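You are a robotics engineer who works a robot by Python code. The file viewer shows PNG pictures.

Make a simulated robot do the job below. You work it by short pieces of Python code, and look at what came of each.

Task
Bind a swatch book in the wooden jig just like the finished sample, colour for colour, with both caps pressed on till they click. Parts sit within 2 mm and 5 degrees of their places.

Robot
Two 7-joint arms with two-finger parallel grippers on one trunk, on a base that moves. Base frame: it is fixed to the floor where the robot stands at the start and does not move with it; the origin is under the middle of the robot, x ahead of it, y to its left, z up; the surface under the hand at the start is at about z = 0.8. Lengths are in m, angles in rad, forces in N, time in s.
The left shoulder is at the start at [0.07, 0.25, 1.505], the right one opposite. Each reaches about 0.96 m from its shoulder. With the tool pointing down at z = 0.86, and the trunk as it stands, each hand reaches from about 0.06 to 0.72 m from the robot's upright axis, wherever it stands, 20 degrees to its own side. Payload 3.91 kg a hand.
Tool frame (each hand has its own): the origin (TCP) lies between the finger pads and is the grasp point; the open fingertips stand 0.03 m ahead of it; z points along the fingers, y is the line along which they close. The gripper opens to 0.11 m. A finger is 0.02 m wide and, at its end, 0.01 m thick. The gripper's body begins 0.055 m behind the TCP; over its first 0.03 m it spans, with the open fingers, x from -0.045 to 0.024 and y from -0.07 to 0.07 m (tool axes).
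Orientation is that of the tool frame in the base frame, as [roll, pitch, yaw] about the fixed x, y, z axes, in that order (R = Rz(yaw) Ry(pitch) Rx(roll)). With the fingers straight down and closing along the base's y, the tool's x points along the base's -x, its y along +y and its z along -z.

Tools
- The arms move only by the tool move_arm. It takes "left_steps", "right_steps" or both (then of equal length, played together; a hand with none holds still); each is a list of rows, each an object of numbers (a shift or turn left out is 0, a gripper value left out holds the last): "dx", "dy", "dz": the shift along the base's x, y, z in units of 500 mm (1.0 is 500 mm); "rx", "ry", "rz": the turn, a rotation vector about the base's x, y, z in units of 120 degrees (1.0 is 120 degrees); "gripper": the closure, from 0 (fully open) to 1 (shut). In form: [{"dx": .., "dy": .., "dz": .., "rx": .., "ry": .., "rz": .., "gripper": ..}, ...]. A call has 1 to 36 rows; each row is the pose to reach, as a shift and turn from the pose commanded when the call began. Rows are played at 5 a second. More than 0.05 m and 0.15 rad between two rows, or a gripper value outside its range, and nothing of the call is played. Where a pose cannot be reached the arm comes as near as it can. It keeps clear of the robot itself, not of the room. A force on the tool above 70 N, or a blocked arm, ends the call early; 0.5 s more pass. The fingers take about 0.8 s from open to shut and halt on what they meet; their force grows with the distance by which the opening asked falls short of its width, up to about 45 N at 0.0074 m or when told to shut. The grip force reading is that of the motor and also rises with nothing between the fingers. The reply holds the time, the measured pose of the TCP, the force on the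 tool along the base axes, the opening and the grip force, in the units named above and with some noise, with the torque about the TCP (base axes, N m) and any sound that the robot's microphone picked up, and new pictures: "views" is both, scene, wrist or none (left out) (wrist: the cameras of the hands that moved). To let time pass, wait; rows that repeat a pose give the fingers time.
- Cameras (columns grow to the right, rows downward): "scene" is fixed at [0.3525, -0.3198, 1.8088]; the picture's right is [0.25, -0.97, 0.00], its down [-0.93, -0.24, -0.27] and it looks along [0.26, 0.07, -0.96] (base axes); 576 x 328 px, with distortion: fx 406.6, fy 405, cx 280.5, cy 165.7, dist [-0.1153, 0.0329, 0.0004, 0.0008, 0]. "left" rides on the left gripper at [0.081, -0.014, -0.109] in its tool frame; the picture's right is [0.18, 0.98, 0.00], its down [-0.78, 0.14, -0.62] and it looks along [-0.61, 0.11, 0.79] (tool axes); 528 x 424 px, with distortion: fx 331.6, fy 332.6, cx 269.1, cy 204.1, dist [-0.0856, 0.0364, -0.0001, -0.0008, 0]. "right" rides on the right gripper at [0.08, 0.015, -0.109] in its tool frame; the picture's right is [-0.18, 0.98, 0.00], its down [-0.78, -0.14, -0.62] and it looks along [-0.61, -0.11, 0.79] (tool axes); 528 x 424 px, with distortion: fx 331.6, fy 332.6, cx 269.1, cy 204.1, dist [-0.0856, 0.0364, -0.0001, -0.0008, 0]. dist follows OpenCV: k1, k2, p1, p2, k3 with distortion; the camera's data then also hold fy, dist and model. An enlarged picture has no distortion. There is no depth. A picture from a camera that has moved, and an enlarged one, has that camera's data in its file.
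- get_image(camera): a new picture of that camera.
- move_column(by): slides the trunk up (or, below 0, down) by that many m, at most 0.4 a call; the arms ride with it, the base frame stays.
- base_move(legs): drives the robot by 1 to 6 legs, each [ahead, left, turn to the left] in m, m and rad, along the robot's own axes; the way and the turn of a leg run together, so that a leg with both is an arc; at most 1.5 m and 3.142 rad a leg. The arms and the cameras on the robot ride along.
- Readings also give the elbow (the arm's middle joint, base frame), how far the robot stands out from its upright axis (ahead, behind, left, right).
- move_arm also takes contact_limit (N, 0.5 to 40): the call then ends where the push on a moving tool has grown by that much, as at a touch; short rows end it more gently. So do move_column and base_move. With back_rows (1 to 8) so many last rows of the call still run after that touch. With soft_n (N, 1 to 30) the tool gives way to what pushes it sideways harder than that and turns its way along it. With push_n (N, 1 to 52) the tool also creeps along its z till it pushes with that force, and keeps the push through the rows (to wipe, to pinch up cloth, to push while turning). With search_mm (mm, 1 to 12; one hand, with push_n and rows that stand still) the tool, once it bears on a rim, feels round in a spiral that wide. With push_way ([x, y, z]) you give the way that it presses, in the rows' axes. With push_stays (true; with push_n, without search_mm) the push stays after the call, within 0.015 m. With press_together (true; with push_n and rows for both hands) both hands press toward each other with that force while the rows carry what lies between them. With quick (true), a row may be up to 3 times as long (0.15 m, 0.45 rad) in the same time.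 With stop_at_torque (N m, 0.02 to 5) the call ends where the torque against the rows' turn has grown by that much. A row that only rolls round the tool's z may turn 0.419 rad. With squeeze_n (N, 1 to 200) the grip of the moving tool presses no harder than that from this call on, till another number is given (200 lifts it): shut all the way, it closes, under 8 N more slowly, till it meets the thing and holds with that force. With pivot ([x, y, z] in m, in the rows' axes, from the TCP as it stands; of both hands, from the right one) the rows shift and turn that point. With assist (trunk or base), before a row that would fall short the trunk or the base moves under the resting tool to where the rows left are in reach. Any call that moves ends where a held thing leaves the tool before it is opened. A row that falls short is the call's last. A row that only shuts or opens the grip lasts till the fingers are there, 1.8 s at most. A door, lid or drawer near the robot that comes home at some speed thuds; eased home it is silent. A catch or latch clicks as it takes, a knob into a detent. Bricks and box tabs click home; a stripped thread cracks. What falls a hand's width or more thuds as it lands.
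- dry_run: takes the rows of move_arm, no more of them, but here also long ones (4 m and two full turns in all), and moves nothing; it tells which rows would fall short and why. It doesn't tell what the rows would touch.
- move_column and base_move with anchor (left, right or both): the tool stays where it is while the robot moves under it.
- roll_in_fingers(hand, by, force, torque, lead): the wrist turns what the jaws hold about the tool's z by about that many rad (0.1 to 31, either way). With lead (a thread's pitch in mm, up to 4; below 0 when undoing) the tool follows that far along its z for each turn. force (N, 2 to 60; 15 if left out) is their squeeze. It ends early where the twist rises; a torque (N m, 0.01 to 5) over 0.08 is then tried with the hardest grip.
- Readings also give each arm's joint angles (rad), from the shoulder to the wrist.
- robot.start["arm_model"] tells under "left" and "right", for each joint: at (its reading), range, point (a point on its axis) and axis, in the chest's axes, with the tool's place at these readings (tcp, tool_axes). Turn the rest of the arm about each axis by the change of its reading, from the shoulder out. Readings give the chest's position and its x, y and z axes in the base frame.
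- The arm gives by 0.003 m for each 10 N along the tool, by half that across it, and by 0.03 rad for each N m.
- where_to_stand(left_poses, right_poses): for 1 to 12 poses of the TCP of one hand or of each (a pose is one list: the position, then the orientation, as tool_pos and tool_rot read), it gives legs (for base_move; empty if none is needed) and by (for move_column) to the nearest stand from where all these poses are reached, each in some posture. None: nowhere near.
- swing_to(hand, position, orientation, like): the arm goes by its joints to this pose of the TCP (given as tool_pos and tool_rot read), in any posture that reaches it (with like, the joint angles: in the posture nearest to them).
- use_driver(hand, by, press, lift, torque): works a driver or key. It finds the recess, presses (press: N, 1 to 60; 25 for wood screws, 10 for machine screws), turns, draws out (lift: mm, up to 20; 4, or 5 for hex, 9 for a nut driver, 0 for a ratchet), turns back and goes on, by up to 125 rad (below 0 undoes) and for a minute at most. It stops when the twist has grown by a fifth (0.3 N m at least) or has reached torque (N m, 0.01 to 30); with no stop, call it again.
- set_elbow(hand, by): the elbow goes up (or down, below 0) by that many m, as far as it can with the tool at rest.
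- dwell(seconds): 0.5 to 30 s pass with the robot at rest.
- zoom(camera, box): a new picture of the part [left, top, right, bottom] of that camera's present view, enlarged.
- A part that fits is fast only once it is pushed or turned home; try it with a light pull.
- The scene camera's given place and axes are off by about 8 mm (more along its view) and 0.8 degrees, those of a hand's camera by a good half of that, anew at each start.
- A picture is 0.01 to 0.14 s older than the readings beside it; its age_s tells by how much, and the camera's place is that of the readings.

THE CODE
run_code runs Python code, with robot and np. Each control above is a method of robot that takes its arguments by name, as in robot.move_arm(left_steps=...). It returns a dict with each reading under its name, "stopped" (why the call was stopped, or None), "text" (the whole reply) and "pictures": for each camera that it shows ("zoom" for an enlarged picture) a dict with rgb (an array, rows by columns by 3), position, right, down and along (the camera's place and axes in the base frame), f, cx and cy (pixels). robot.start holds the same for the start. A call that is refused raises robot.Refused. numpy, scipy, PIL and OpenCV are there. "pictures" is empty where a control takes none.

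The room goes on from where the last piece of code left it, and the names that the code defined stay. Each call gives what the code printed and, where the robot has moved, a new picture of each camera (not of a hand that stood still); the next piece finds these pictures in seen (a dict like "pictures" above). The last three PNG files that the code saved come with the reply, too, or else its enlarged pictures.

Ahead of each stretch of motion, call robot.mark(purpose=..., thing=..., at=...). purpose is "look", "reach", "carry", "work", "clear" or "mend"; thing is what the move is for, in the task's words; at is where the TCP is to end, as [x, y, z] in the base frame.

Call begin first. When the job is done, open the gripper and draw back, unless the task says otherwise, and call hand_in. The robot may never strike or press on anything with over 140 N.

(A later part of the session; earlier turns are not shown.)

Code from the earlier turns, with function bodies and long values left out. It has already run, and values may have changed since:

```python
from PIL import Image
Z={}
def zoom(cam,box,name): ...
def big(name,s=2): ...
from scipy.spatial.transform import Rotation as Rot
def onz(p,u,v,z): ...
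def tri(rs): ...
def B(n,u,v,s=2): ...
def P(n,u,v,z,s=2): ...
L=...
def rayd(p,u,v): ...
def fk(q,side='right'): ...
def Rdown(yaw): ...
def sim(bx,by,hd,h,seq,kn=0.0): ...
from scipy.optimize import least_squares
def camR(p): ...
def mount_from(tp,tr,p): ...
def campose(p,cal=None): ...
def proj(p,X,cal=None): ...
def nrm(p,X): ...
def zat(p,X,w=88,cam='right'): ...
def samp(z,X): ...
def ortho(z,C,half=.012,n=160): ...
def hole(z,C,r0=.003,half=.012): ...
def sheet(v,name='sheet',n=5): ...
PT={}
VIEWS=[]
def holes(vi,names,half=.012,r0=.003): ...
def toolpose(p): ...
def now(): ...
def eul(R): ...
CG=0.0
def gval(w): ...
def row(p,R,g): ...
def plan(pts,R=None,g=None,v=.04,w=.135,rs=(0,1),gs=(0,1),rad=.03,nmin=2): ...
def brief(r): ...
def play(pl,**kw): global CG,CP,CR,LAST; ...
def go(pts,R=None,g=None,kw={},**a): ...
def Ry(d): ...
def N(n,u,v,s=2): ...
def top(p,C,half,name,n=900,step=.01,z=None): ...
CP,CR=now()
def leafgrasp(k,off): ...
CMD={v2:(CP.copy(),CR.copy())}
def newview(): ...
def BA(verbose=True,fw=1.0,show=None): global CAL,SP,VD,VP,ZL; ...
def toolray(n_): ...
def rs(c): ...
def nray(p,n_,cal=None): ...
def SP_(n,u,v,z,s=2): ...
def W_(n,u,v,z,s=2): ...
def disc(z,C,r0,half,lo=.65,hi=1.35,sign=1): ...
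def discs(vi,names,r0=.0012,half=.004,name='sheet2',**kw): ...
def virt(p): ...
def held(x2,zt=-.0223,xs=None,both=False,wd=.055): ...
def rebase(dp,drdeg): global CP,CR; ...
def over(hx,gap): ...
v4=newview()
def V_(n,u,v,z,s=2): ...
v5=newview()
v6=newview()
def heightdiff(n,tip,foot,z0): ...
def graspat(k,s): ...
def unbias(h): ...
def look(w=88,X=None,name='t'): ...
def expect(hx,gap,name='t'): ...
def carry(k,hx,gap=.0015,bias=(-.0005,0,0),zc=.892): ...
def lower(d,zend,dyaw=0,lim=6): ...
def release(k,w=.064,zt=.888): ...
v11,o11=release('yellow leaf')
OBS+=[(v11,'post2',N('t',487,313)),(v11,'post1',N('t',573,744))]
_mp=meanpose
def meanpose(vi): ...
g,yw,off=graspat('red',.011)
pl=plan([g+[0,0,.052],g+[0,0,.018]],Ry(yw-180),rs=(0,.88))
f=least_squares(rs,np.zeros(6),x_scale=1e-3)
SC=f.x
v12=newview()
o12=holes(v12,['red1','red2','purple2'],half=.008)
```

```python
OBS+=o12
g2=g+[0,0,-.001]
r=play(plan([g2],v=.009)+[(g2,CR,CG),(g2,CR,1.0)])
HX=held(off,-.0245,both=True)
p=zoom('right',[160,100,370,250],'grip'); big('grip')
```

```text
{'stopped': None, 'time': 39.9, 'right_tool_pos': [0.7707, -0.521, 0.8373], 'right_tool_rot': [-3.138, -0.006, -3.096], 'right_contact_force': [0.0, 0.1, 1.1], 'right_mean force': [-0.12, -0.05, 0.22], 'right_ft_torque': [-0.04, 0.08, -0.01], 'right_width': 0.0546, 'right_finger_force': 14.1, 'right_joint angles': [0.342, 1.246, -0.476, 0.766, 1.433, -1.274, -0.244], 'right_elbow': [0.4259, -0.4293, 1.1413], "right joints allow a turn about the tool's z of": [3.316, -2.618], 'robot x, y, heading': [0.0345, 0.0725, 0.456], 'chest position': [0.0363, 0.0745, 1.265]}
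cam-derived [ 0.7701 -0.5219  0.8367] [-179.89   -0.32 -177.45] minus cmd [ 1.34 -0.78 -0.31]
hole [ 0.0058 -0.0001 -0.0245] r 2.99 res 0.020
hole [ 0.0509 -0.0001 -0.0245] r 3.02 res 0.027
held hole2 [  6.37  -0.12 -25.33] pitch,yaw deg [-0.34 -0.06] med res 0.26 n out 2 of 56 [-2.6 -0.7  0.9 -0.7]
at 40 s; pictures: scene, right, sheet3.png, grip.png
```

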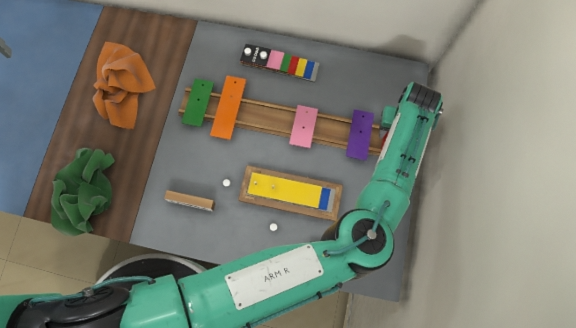

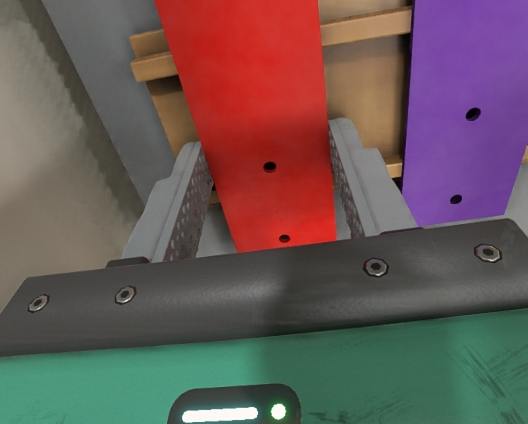

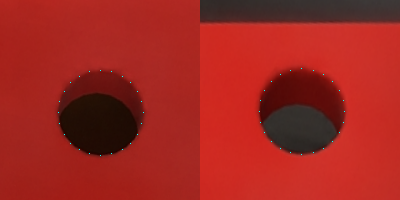

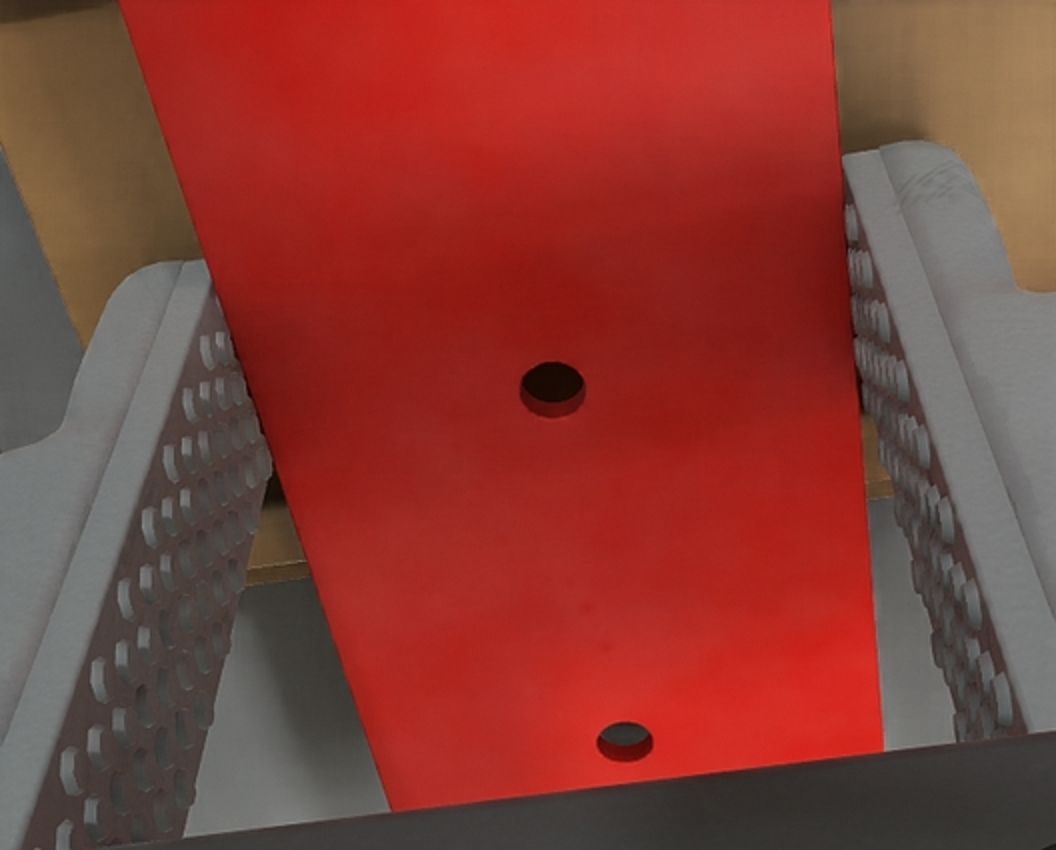

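```python
HX[0]=.006;HX[2]=-.0248
v13=carry('red leaf',HX,bias=(-.0004,0,0))
z=zat(VIEWS[v13],PT['post1'],88);Z['u']=z;Image.fromarray(z['rgb']).save('u.png');big('u')
h1=HX.copy();h1[0]+=.045;h1[2]+=.00025;print(expect(h1,.0015,'u'))
```

```text
{'stopped': None, 'time': 43.5, 'right_tool_pos': [0.558, -0.2565, 0.8722], 'right_tool_rot': [-3.14, 0.003, -1.523], 'right_contact_force': [-0.8, -0.1, 0.4], 'right_ft_torque': [0.0, 0.01, 0.0], 'right_width': 0.055, 'right_finger_force': 14.2, 'right_joint angles': [-0.166, 1.792, -0.648, 2.082, 1.333, -0.75, -0.606], 'right_elbow': [0.4034, -0.46, 1.3359], "right joints allow a turn about the tool's z of": [3.491, -2.443], 'robot x, y, heading': [0.0345, 0.0725, 0.456], 'chest position': [0.0368, 0.0752, 1.264]}
cam-derived [ 0.5561 -0.2574  0.8727] [-179.97    0.23  -87.22] minus cmd [1.8  0.38 0.63]
expected hole, tip px [array([493., 513.]), array([493., 451.])]
[array([505., 521.]), array([501., 451.])]
at 43 s; pictures: scene, right, t.png, u.png
```

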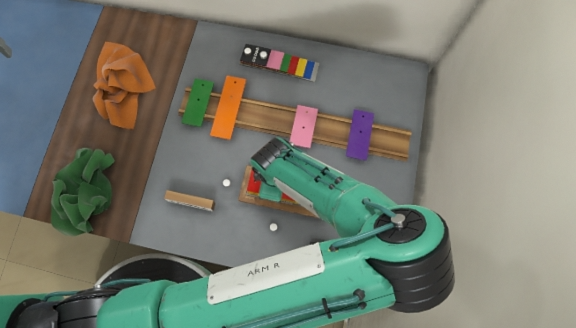

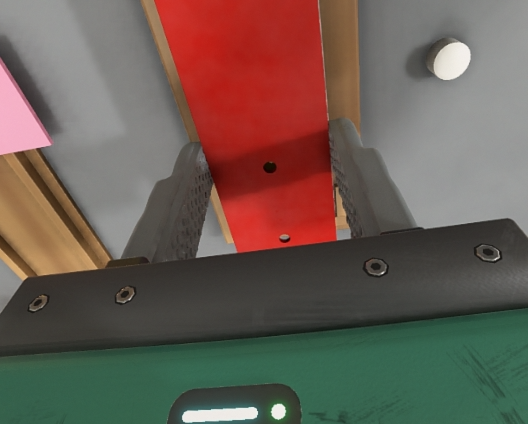

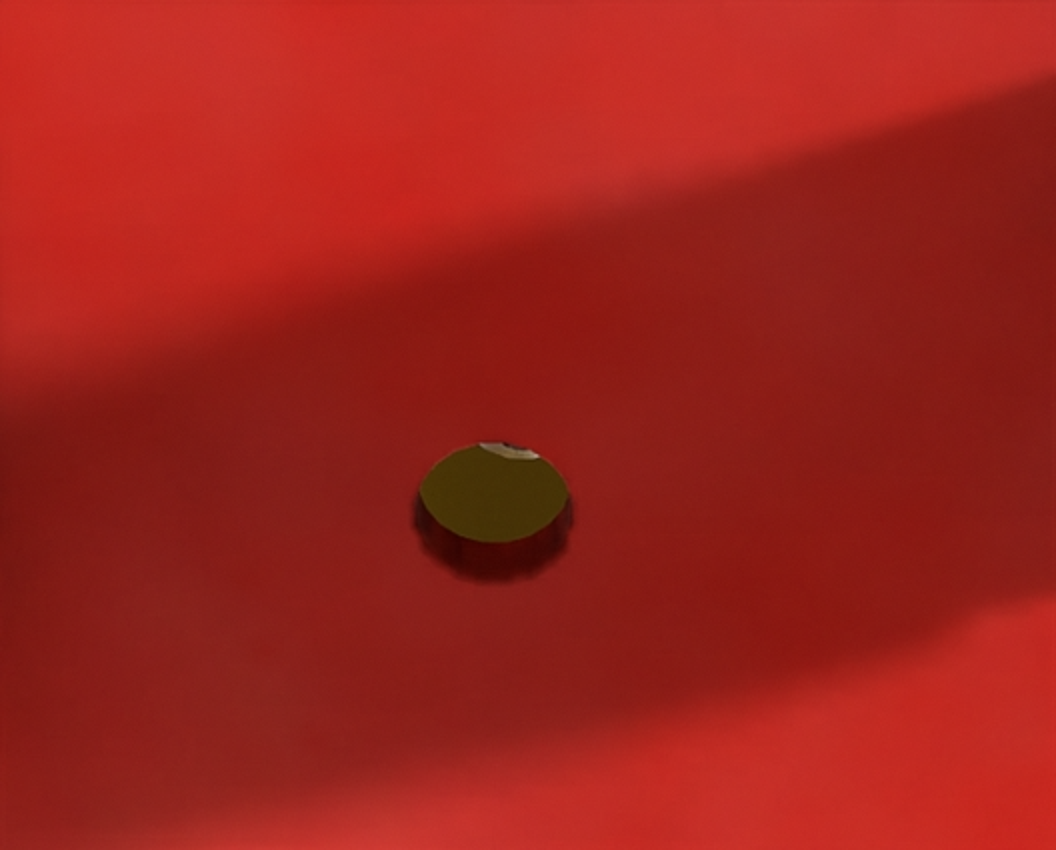

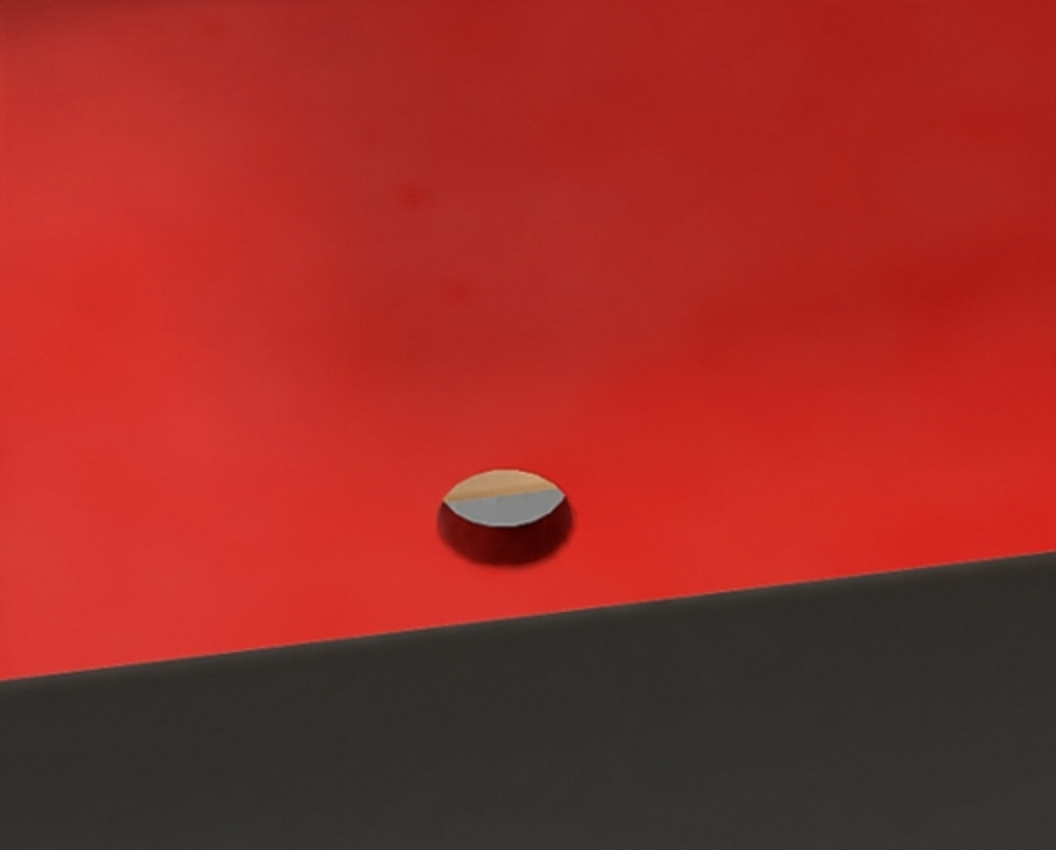

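```python
PT['capB']=np.array([.461,-.278,.811])
vs=[]
for n,vi in (('cap2a',v4),('cap2b',v5),('cap2c',v6)):
    c,rad,res,vis=disc(Z[n],PT['capB'],.009,.016,lo=.8,hi=1.2);print(c,rad,res);vs.append(vis);OBS.append((vi,'capB',nrm(Z[n],c),5e-4))
OBS+=[o+(5e-4,) for o in discs(v13,['capB'],.009,.016,lo=.8,hi=1.2)]
OBS.append((v13,'post2',N('t',528,422),1e-3))
sheet(vs,'sheet',3)
v14=lower([-1.6,-1.0],.8558,0)
```

```text
[ 0.4637 -0.2781  0.811 ] 0.008823814792471118 0.019188016500273214
[ 0.4658 -0.2784  0.811 ] 0.008736565791823189 0.014127203930178363
[ 0.464  -0.2781  0.811 ] 0.008785092252825737 0.011566349635438837
capB [ 0.4636 -0.2775  0.811 ] d [2.61 0.5 ] r 8.83 res 0.015
{'stopped': None, 'time': 45.0, 'right_tool_pos': [0.5539, -0.2584, 0.8554], 'right_tool_rot': [-3.138, -0.003, -1.524], 'right_contact_force': [1.3, 0.9, -1.3], 'right_ft_torque': [0.04, -0.02, -0.03], 'right_width': 0.055, 'right_finger_force': 14.2, 'right_joint angles': [-0.182, 1.745, -0.644, 2.065, 1.278, -0.764, -0.583], 'right_elbow': [0.4019, -0.4646, 1.3187], "right joints allow a turn about the tool's z of": [3.491, -5.585], 'robot x, y, heading': [0.0345, 0.0725, 0.456], 'chest position': [0.037, 0.075, 1.264]}
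cam-derived [ 0.5537 -0.2586  0.8559] [-179.85   -0.11  -87.23] minus cmd [1.07 0.15 0.08]
at 45 s; pictures: scene, right, sheet2.png, sheet.png, t.png
```

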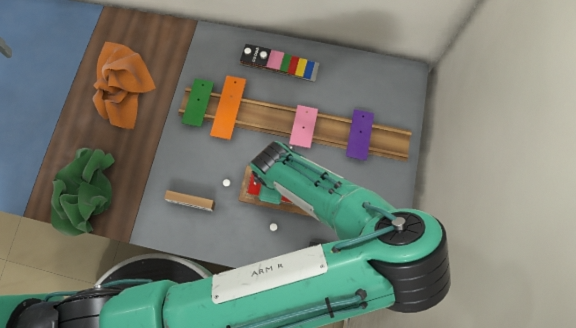

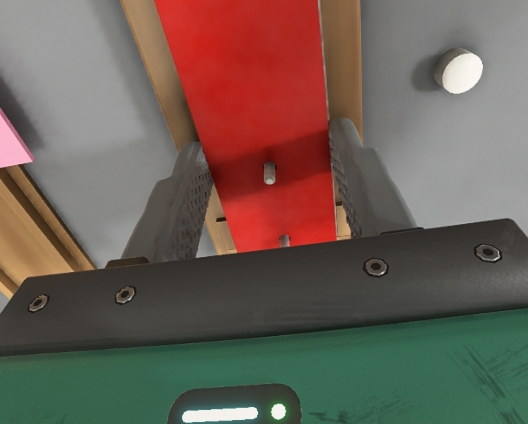

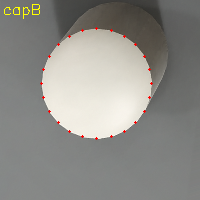

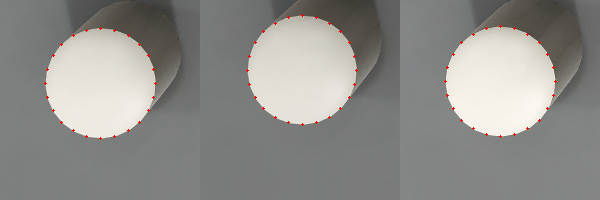

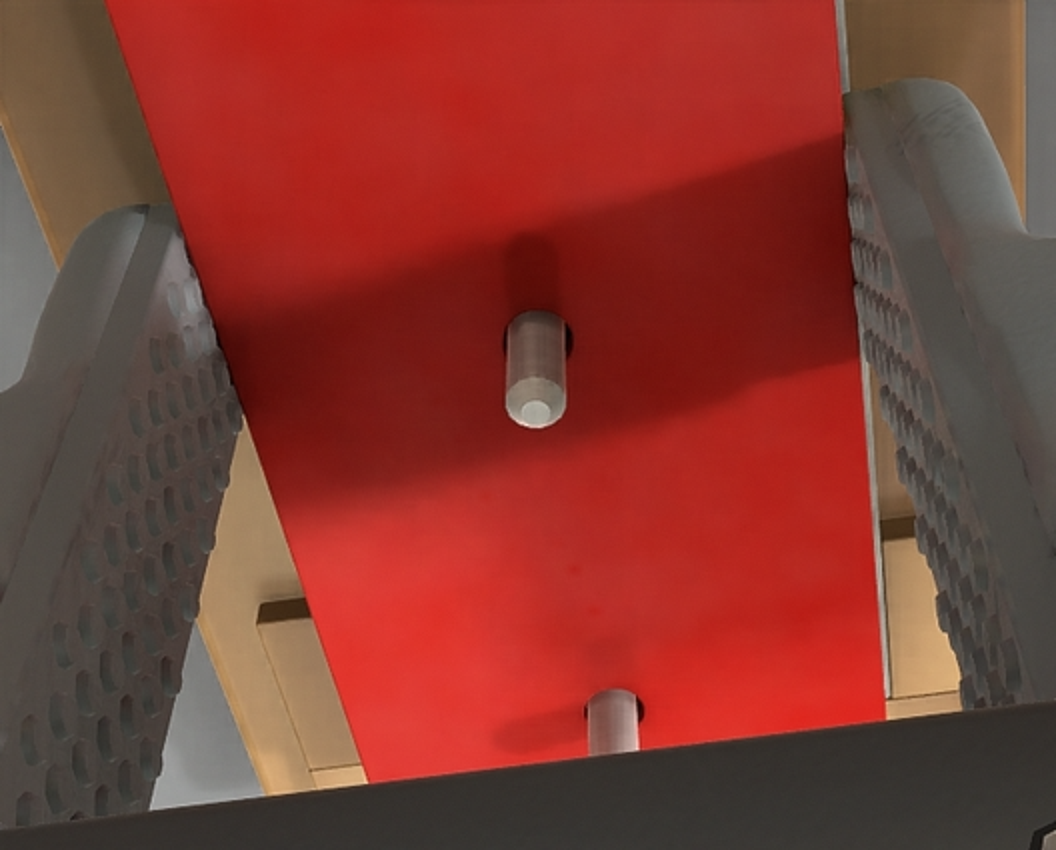

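```python
PT['capB']=np.array([.464,-.278,.811])
def capobs(v,k='capB'): return [o+(5e-4,) for o in discs(v,[k],.009,.016,name='sheet4',lo=.8,hi=1.2)]
OBS+=[(v14,'post2',N('t',536,413),4e-4)]+capobs(v14)
v15,o15=release('red leaf',w=.068)
OBS+=capobs(v15)
PT['green2']=PT['green1']-.045*np.array([np.cos(np.radians(2.65)),np.sin(np.radians(2.65)),0])
g,yw,off=graspat('green',.002);g[2]=ZL+.0248;print(g,yw,off)
robot.mark(purpose='reach',thing='green leaf',at=[float(x) for x in g])
r=go([g+[0,0,.052],g+[0,0,.018]],Ry(yw-180),rs=(0,.88))
v16=newview();o16=holes(v16,['green1','green2','orange1','orange2'],half=.009)
Image.open('t.png').save('t_.png')
```

```text
capB [ 0.464  -0.2785  0.811 ] d [ 0.04 -0.5 ] r 8.78 res 0.018
{'stopped': None, 'time': 46.7, 'right_tool_pos': [0.5523, -0.2578, 0.889], 'right_tool_rot': [-3.14, -0.001, -1.525], 'right_contact_force': [-0.1, 0.2, 0.3], 'right_ft_torque': [-0.03, 0.0, 0.04], 'right_width': 0.0687, 'right_finger_force': 0.0, 'right_joint angles': [-0.148, 1.843, -0.665, 2.114, 1.36, -0.735, -0.6], 'right_elbow': [0.4033, -0.4555, 1.3602], "right joints allow a turn about the tool's z of": [3.665, -2.443], 'robot x, y, heading': [0.0345, 0.0725, 0.456], 'chest position': [0.0369, 0.0751, 1.264]}
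cam-derived [ 0.5539 -0.259   0.888 ] [-179.96   -0.13  -87.36] minus cmd [ 1.22 -0.24  0.01]
post1 [ 0.5519 -0.2083  0.8428] d [-0.55 -1.4 ] r 1.24 res 0.027
post2 [ 0.5541 -0.2528  0.8428] d [-0.45 -1.03] r 1.42 res 0.080
capB [ 0.4635 -0.2783  0.811 ] d [-0.46 -0.28] r 8.85 res 0.015
[0.734  0.0054 0.8378] 2.6499999999999986 0.005604314975882057
{'stopped': None, 'time': 50.0, 'right_tool_pos': [0.7337, 0.0068, 0.8552], 'right_tool_rot': [3.14, -0.001, -3.091], 'right_contact_force': [0.0, 0.2, 0.7], 'right_ft_torque': [0.0, 0.0, -0.01], 'right_width': 0.0687, 'right_finger_force': 0.1, 'right_joint angles': [0.548, 0.674, -0.52, 1.536, 0.82, -1.733, 0.782], 'right_elbow': [0.4723, -0.2575, 1.0035], "right joints allow a turn about the tool's z of": [3.142, -4.014], 'robot x, y, heading': [0.0345, 0.0725, 0.456], 'chest position': [0.0382, 0.0758, 1.2639]}
cam-derived [0.7337 0.0057 0.8552] [ 179.77   -0.16 -177.03] minus cmd [-0.34  0.28 -0.57]
green1 [0.7837 0.0078 0.813 ] d [-0.86  0.03] r 3.01 res 0.029
green2 [0.7391 0.0057 0.813 ] d [-0.47  0.03] r 3.07 res 0.053
orange1 [ 0.8097 -0.0658  0.813 ] d [-4.6   9.36] r 3.14 res 0.258
orange2 fail operands could not be broadcast together with shapes (0,) (2,)
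at 50 s; pictures: scene, right, sheet4.png, sheet.png, t_.png
```

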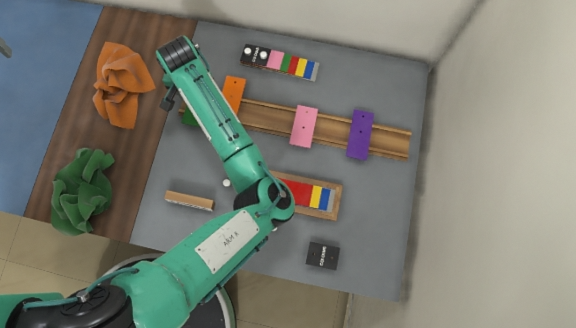

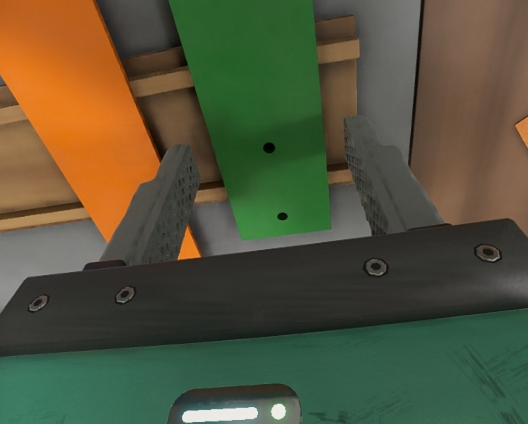

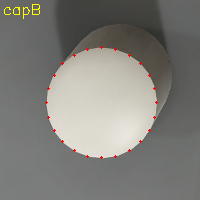

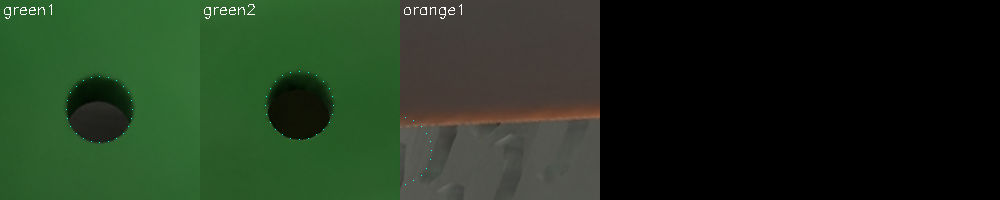

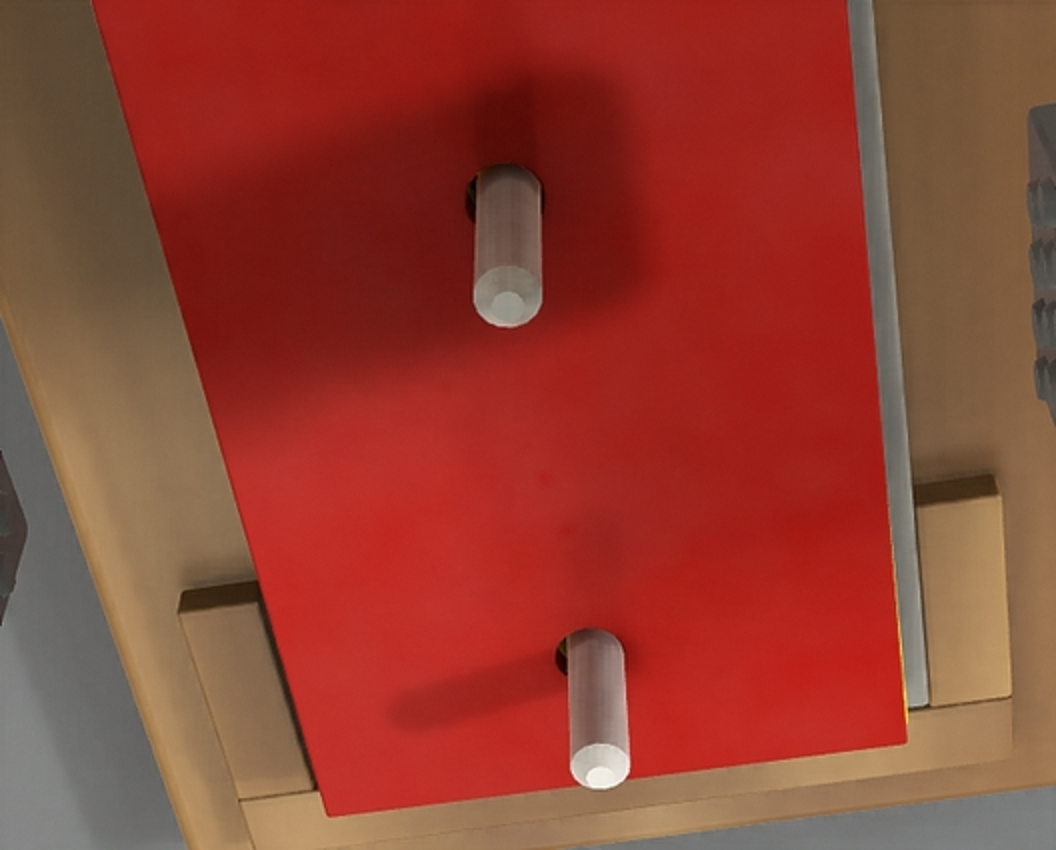

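```python
OBS+=[(v15,'post2',N('t',507,306)),(v15,'post1',N('t',600,776))]+[o for o in o16 if o[1].startswith('green')]
BA(show=['post','cap'])
print('post above red',heightdiff('t',(507,306),(509,195),PT['post2'][2]),heightdiff('t',(600,776),(595,652),PT['post2'][2]))
for i in list(CMD)[-5:]: print(i,((VP[i][0]-CMD[i][0])*1e3).round(2),np.degrees(Rot.from_matrix(VP[i][1]@CMD[i][1].T).as_rotvec()).round(2))
r=play(plan([g],v=.009)+[(g,CR,CG),(g,CR,1.0)])
HX=held(off,-.0245,both=True)
```

```text
cal [ 0.35  2.37  9.3  -5.03 -0.12 -3.57] sd [0.2  0.23 0.3  1.21 1.05 0.88] sp,zl,a [ 44.96 812.69   9.81] [0.05 0.37 0.14]
rms obs 0.25 max 0.96 (13, 'post2') finger rms 1.1
view d [[-0.17  0.28 -0.29  0.2  -0.53  0.05]
 [ 0.83  0.78  0.76  0.13  0.22 -0.25]
 [ 1.19  0.49  0.05  0.63 -0.86 -0.13]
 [ 0.12 -0.02  0.37  0.01 -0.45 -0.02]]
capB [ 0.4613 -0.2753  0.8054] [0.51 0.44 0.96]
post1 [ 0.5524 -0.2068  0.8424] [0.19 0.3  0.43]
post2 [ 0.5544 -0.2517  0.8424] [0.17 0.27 0.43]
post above red 18.14787024308795 17.41822066305332
12 [ 1.41 -0.29  1.64] [ 0.15  0.39 -0.1 ]
13 [ 1.88  0.9  -0.01] [ 0.21 -0.08  0.11]
14 [1.68 0.98 0.64] [-0.12 -0.17  0.06]
15 [1.51 0.77 0.43] [-0.06 -0.12 -0.03]
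16 [-0.12  0.6  -0.05] [0.16 0.09 0.28]
{'stopped': None, 'time': 52.6, 'right_tool_pos': [0.7346, 0.0069, 0.8363], 'right_tool_rot': [-3.139, -0.005, -3.096], 'right_contact_force': [0.0, 0.2, 1.0], 'right_mean force': [-0.08, 0.14, 0.26], 'right_ft_torque': [-0.02, -0.03, 0.04], 'right_width': 0.0544, 'right_finger_force': 12.8, 'right_joint angles': [0.534, 0.663, -0.529, 1.508, 0.805, -1.703, 0.777], 'right_elbow': [0.469, -0.2564, 0.9976], "right joints allow a turn about the tool's z of": [3.142, -4.014], 'robot x, y, heading': [0.0345, 0.0725, 0.456], 'chest position': [0.0382, 0.0759, 1.2639]}
cam-derived [0.7336 0.0065 0.837 ] [-179.89   -0.28 -177.26] minus cmd [-0.38  1.1  -0.74]
hole [ 0.006  -0.0001 -0.0245] r 3.11 res 0.070
hole [ 0.0509 -0.0001 -0.0245] r 3.05 res 0.038
held hole2 [  6.34  -0.14 -25.09] pitch,yaw deg [-0.23 -0.06] med res 0.33 n out 1 of 56 [ 0.6 -0.3 -0.6  1.3]
at 53 s; pictures: scene, right, sheet3.png
```

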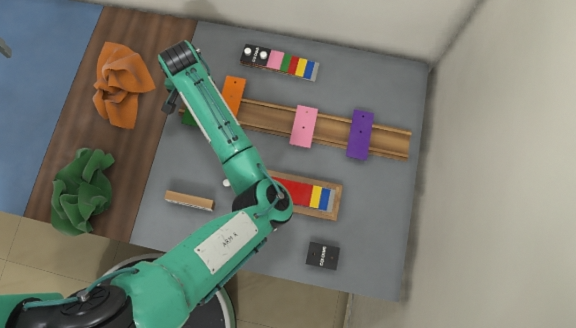

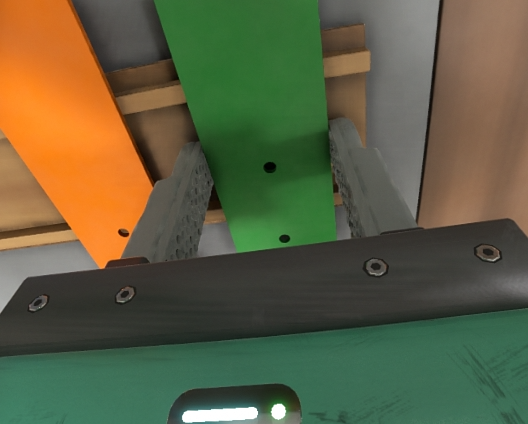

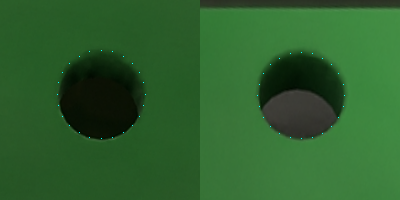

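```python
HX[0]=.0061;HX[2]=-.0248
v17=carry('green leaf',HX,bias=(-.001,-.0008,0))
o17=capobs(v17)
```

```text
{'stopped': None, 'time': 56.1, 'right_tool_pos': [0.5551, -0.259, 0.8718], 'right_tool_rot': [3.139, -0.002, -1.526], 'right_contact_force': [0.2, -0.8, -0.4], 'right_ft_torque': [-0.02, -0.01, -0.01], 'right_width': 0.0544, 'right_finger_force': 12.7, 'right_joint angles': [-0.216, 1.812, -0.618, 2.086, 1.335, -0.731, -0.592], 'right_elbow': [0.4063, -0.4532, 1.3442], "right joints allow a turn about the tool's z of": [3.491, -5.585], 'robot x, y, heading': [0.0346, 0.0725, 0.456], 'chest position': [0.0366, 0.0751, 1.2638]}
cam-derived [ 0.5544 -0.2588  0.8724] [179.83  -0.   -87.52] minus cmd [ 0.88 -0.28  0.72]
expected hole, tip px [array([529., 474.]), array([529., 413.])]
capB [ 0.4613 -0.2754  0.8054] d [-0.   -0.09] r 9.10 res 0.011
at 56 s; pictures: scene, right, t.png, sheet4.png
```

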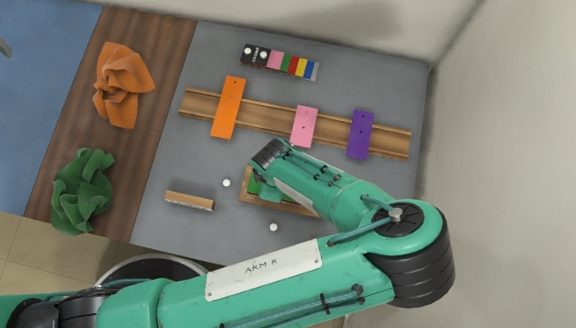

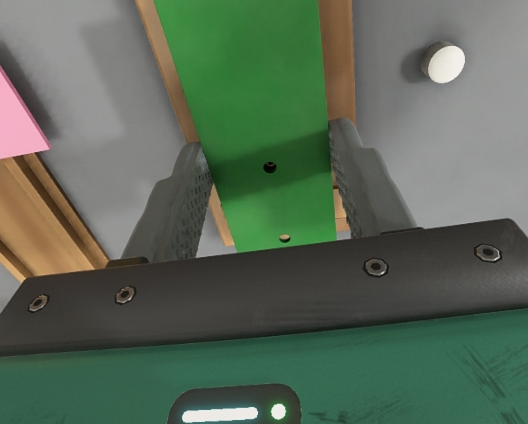

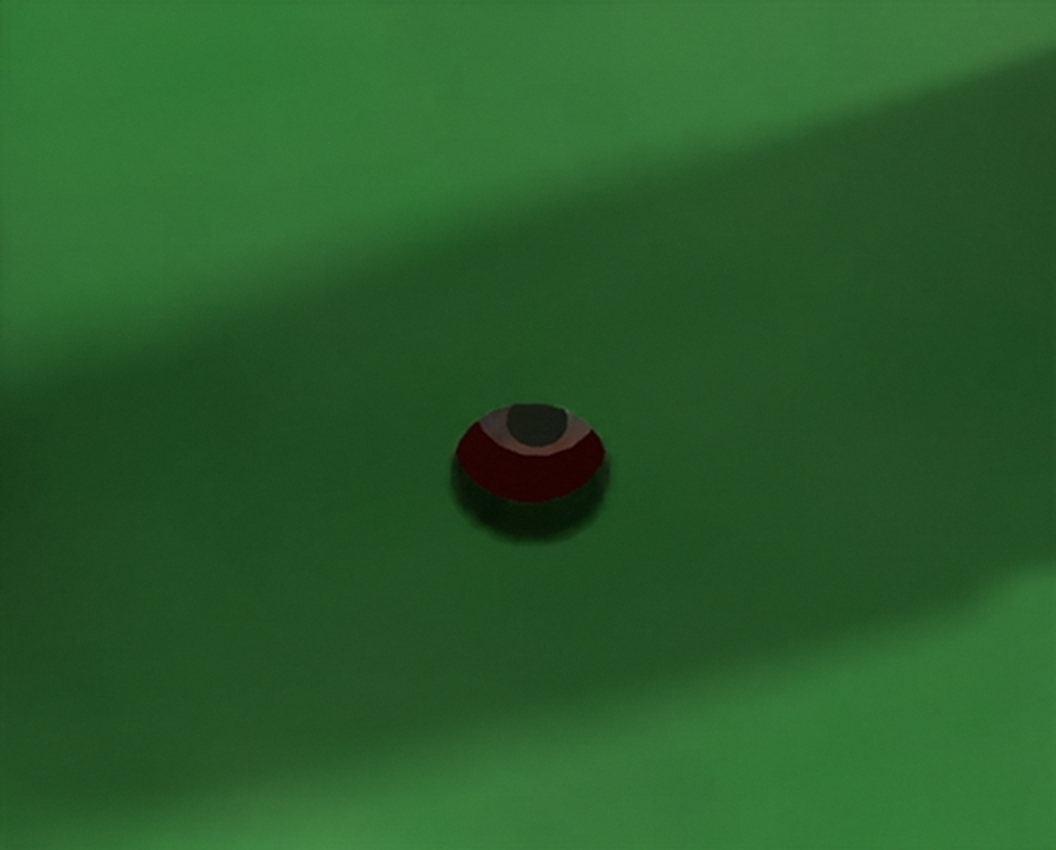

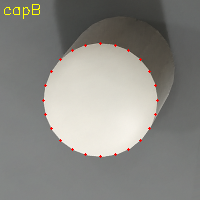

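```python
OBS+=o17+[(v17,'post2',N('t',537,419),5e-4)]
v18=lower([-.4,.1],.8582,0)
o18=capobs(v18)
```

```text
{'stopped': None, 'time': 57.4, 'right_tool_pos': [0.5544, -0.2583, 0.8583], 'right_tool_rot': [3.141, -0.002, -1.526], 'right_contact_force': [2.8, 2.0, 0.7], 'right_ft_torque': [0.08, -0.07, -0.03], 'right_width': 0.0544, 'right_finger_force': 13.0, 'right_joint angles': [-0.23, 1.766, -0.607, 2.068, 1.293, -0.744, -0.581], 'right_elbow': [0.4045, -0.4622, 1.3257], "right joints allow a turn about the tool's z of": [3.491, -5.585], 'robot x, y, heading': [0.0346, 0.0725, 0.456], 'chest position': [0.0367, 0.0752, 1.2637]}
cam-derived [ 0.5547 -0.2593  0.8579] [179.98   0.08 -87.44] minus cmd [ 1.55 -0.89 -0.3 ]
capB [ 0.4627 -0.2772  0.8054] d [ 1.39 -1.87] r 9.06 res 0.013
at 57 s; pictures: scene, right, t.png, sheet4.png
```

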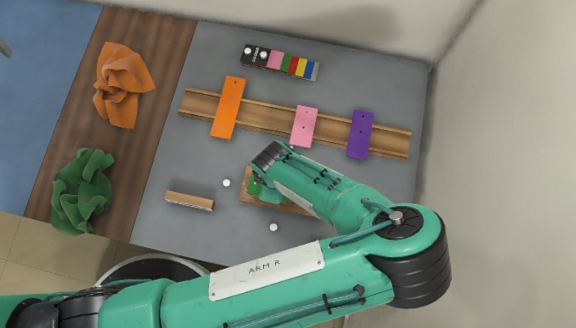

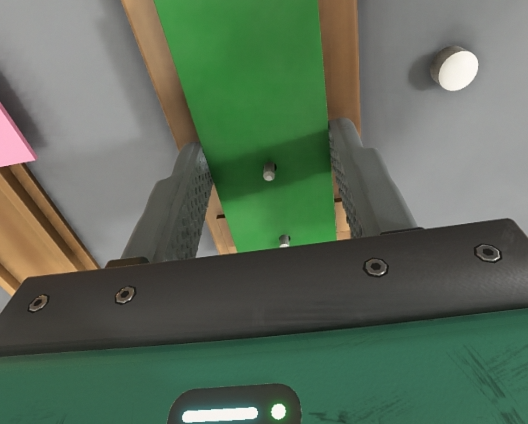

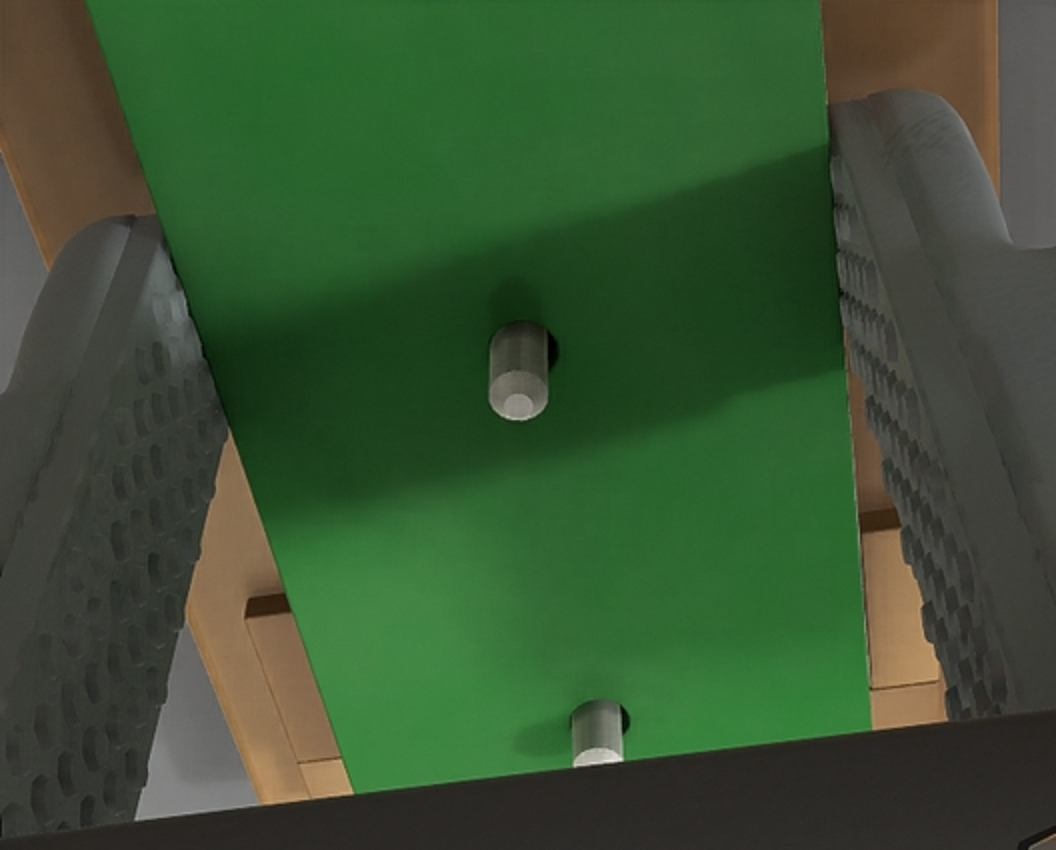

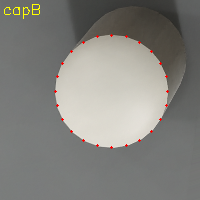

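```python
OBS+=o18+[(v18,'post2',N('t',518,405),5e-4)]
v19,o19=release('green leaf',w=.068)
OBS+=capobs(v19)
g,yw,off=graspat('pink',-.010);g[2]=ZL+.0250;print(g,yw,off)
robot.mark(purpose='reach',thing='pink leaf',at=[float(x) for x in g])
r=go([g+[0,0,.052],g+[0,0,.018]],Ry(yw-180),rs=(0,.92))
v20=newview();o20=holes(v20,['pink1','pink2','purple1','purple2'],half=.009)
Image.open('t.png').save('t_.png')
```

```text
{'stopped': None, 'time': 59.1, 'right_tool_pos': [0.5543, -0.2575, 0.8879], 'right_tool_rot': [3.141, -0.002, -1.526], 'right_contact_force': [-0.1, 0.2, 0.8], 'right_ft_torque': [0.0, 0.01, 0.02], 'right_width': 0.0676, 'right_finger_force': 0.0, 'right_joint angles': [-0.192, 1.861, -0.634, 2.108, 1.375, -0.714, -0.602], 'right_elbow': [0.4063, -0.4556, 1.3662], "right joints allow a turn about the tool's z of": [3.665, -2.443], 'robot x, y, heading': [0.0345, 0.0725, 0.456], 'chest position': [0.0364, 0.0753, 1.2638]}
cam-derived [ 0.5549 -0.2592  0.8889] [179.86   0.01 -87.41] minus cmd [ 1.78 -0.74  0.86]
post1 [ 0.5525 -0.2077  0.8424] d [ 0.14 -0.98] r 1.23 res 0.025
post2 [ 0.5548 -0.2525  0.8424] d [ 0.42 -0.88] r 1.44 res 0.070
capB [ 0.4615 -0.2767  0.8054] d [ 0.16 -1.35] r 9.15 res 0.010
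[ 0.7362 -0.2857  0.8377] 2.6574994132441434 -0.0027935656482148963
{'stopped': None, 'time': 62.3, 'right_tool_pos': [0.738, -0.2848, 0.8558], 'right_tool_rot': [-3.137, -0.005, -3.092], 'right_contact_force': [-0.2, -0.4, 0.2], 'right_ft_torque': [-0.04, 0.02, 0.05], 'right_width': 0.0676, 'right_finger_force': 0.1, 'right_joint angles': [0.164, 1.229, -0.354, 1.485, 1.239, -1.374, 0.443], 'right_elbow': [0.4069, -0.4365, 1.1257], "right joints allow a turn about the tool's z of": [4.014, -3.491], 'robot x, y, heading': [0.0345, 0.0725, 0.456], 'chest position': [0.037, 0.0753, 1.2638]}
cam-derived [ 0.7365 -0.2857  0.8551] [-179.81   -0.27 -177.22] minus cmd [ 0.23  0.02 -0.62]
pink1 [ 0.7772 -0.2845  0.8127] d [-1.17 -0.68] r 2.98 res 0.030
pink2 [ 0.7326 -0.2865  0.8127] d [-0.84 -0.65] r 2.98 res 0.030
purple1 [ 0.8038 -0.4309  0.8127] d [-1.36  0.43] r 3.02 res 0.020
purple2 [ 0.7592 -0.4329  0.8127] d [-1.08  0.54] r 3.03 res 0.020
at 62 s; pictures: scene, right, sheet4.png, sheet.png, t_.png
```

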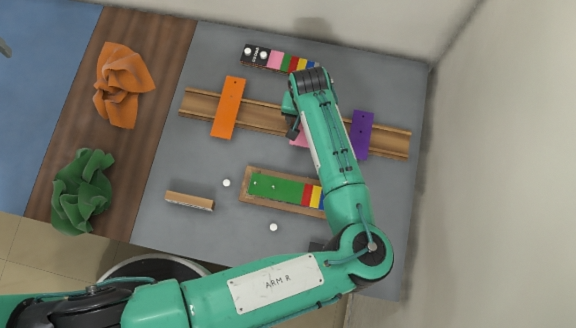

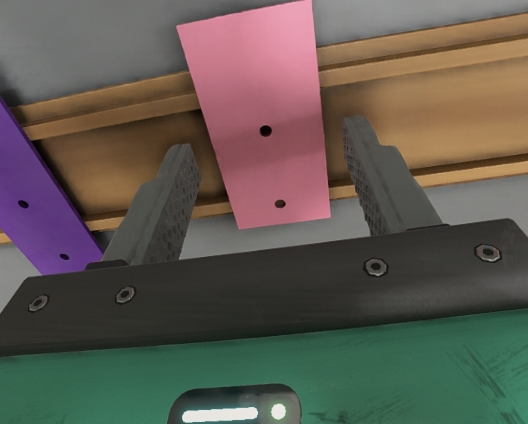

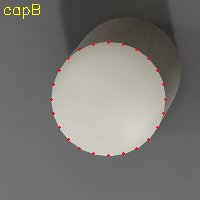

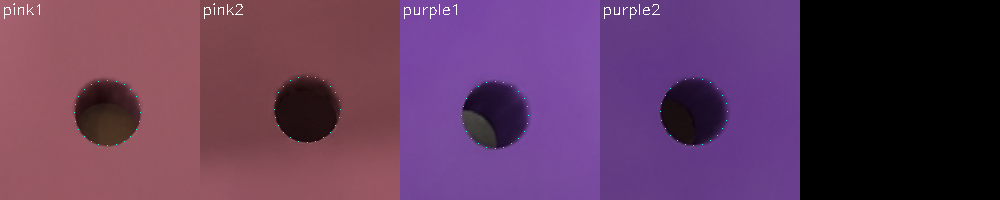

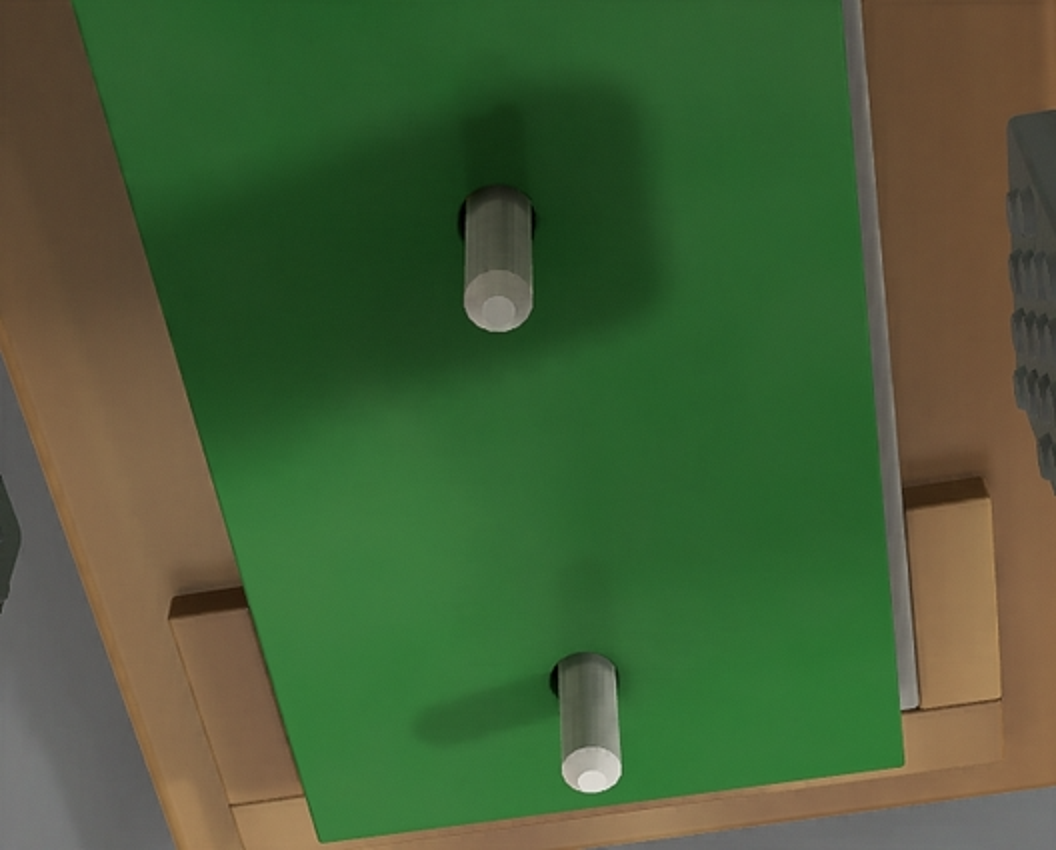

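```python
OBS+=[(v19,'post2',N('t',498,310)),(v19,'post1',N('t',592,781))]+o20
BA(show=['post','cap'])
print('post above green',heightdiff('t',(498,310),(499,216),PT['post2'][2]),heightdiff('t',(592,781),(588,675),PT['post2'][2]))
for i in list(CMD)[-4:]: print(i,((VP[i][0]-CMD[i][0])*1e3).round(2),np.degrees(Rot.from_matrix(VP[i][1]@CMD[i][1].T).as_rotvec()).round(2))
g2=g+[-.001,-.0006,-.0004]
r=play(plan([g2],v=.009)+[(g2,CR,CG),(g2,CR,1.0)])
HX=held(-.0025,-.0245,both=True,xs=np.r_[np.linspace(-.048,-.016,12),np.linspace(.018,.050,12)])
```

```text
cal [ 0.35  2.4   9.29 -4.81 -0.16 -3.66] sd [0.19 0.22 0.3  1.16 1.01 0.86] sp,zl,a [ 44.97 812.55   9.81] [0.05 0.36 0.14]
rms obs 0.27 max 1.23 (13, 'post2') finger rms 1.1
view d [[ 0.24 -0.05  0.66 -0.2   0.49  0.19]
 [-0.16  0.75  0.89  0.03  0.23  0.18]
 [ 0.34  0.43  0.1   0.28  0.1  -0.98]
 [-0.12  0.33  0.47  0.01  0.1  -0.52]]
capB [ 0.4615 -0.2756  0.8055] [0.44 0.38 0.86]
post1 [ 0.5523 -0.2069  0.8422] [0.17 0.29 0.41]
post2 [ 0.5543 -0.2518  0.8423] [0.15 0.25 0.42]
post above green 15.249937321604845 14.81838764831056
17 [ 1.14 -0.32  0.96] [-0.08  0.18 -0.08]
18 [0.88 0.48 0.82] [-0.01  0.04 -0.04]
19 [1.43 0.51 0.38] [-0.04  0.09 -0.09]
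20 [0.63 0.69 0.28] [-0.24  0.27  0.12]
{'stopped': None, 'time': 64.7, 'right_tool_pos': [0.7368, -0.2842, 0.8371], 'right_tool_rot': [3.141, -0.004, -3.091], 'right_contact_force': [-0.4, -0.7, 0.1], 'right_mean force': [-0.13, -0.11, 0.03], 'right_ft_torque': [-0.02, -0.03, 0.0], 'right_width': 0.0547, 'right_finger_force': 13.6, 'right_joint angles': [0.161, 1.201, -0.367, 1.456, 1.222, -1.351, 0.426], 'right_elbow': [0.404, -0.4348, 1.1182], "right joints allow a turn about the tool's z of": [4.014, -3.316], 'robot x, y, heading': [0.0345, 0.0725, 0.456], 'chest position': [0.0368, 0.0753, 1.2638]}
cam-derived [ 0.7348 -0.2851  0.8376] [ 179.9   -0.3 -177.1] minus cmd [-0.45  1.23  0.35]
hole [-0.002  -0.0002 -0.0245] r 3.06 res 0.035
hole [ 0.0433 -0.0002 -0.0245] r 3.05 res 0.054
held hole2 [ -2.37  -0.18 -23.84] pitch,yaw deg [-0.08 -0.04] med res 0.35 n out 0 of 52 [ 0.3  1.1 -0.3  1.9]
at 65 s; pictures: scene, right, sheet3.png
```

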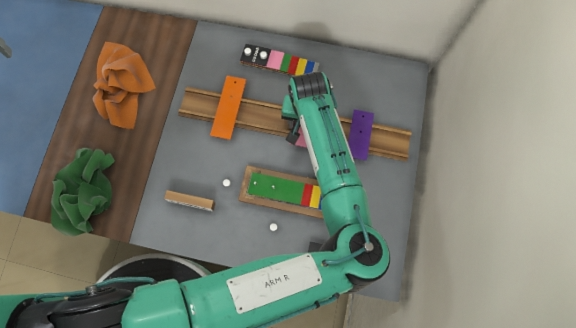

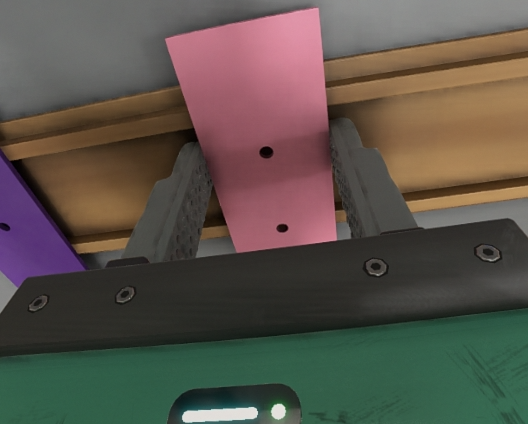

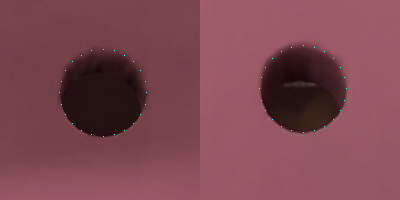

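```python
HX[0]=-.0023;HX[2]=-.0240
v21=carry('pink leaf',HX,bias=(-.0012,-.0006,-.0003))
o21=capobs(v21)
```

```text
{'stopped': None, 'time': 68.2, 'right_tool_pos': [0.5526, -0.2502, 0.8702], 'right_tool_rot': [-3.139, -0.004, -1.524], 'right_contact_force': [0.1, 0.5, 0.7], 'right_ft_torque': [-0.01, -0.03, -0.03], 'right_width': 0.0547, 'right_finger_force': 13.4, 'right_joint angles': [-0.248, 1.799, -0.574, 2.1, 1.304, -0.749, -0.555], 'right_elbow': [0.408, -0.4538, 1.3384], "right joints allow a turn about the tool's z of": [3.491, -5.585], 'robot x, y, heading': [0.0345, 0.0725, 0.456], 'chest position': [0.0373, 0.0745, 1.2633]}
cam-derived [ 0.5535 -0.2502  0.8716] [-179.93   -0.1   -87.38] minus cmd [ 0.65 -0.06  1.09]
expected hole, tip px [array([538., 479.]), array([540., 420.])]
capB [ 0.4615 -0.2752  0.8055] d [0.06 0.39] r 9.15 res 0.006
at 68 s; pictures: scene, right, t.png, sheet4.png
```

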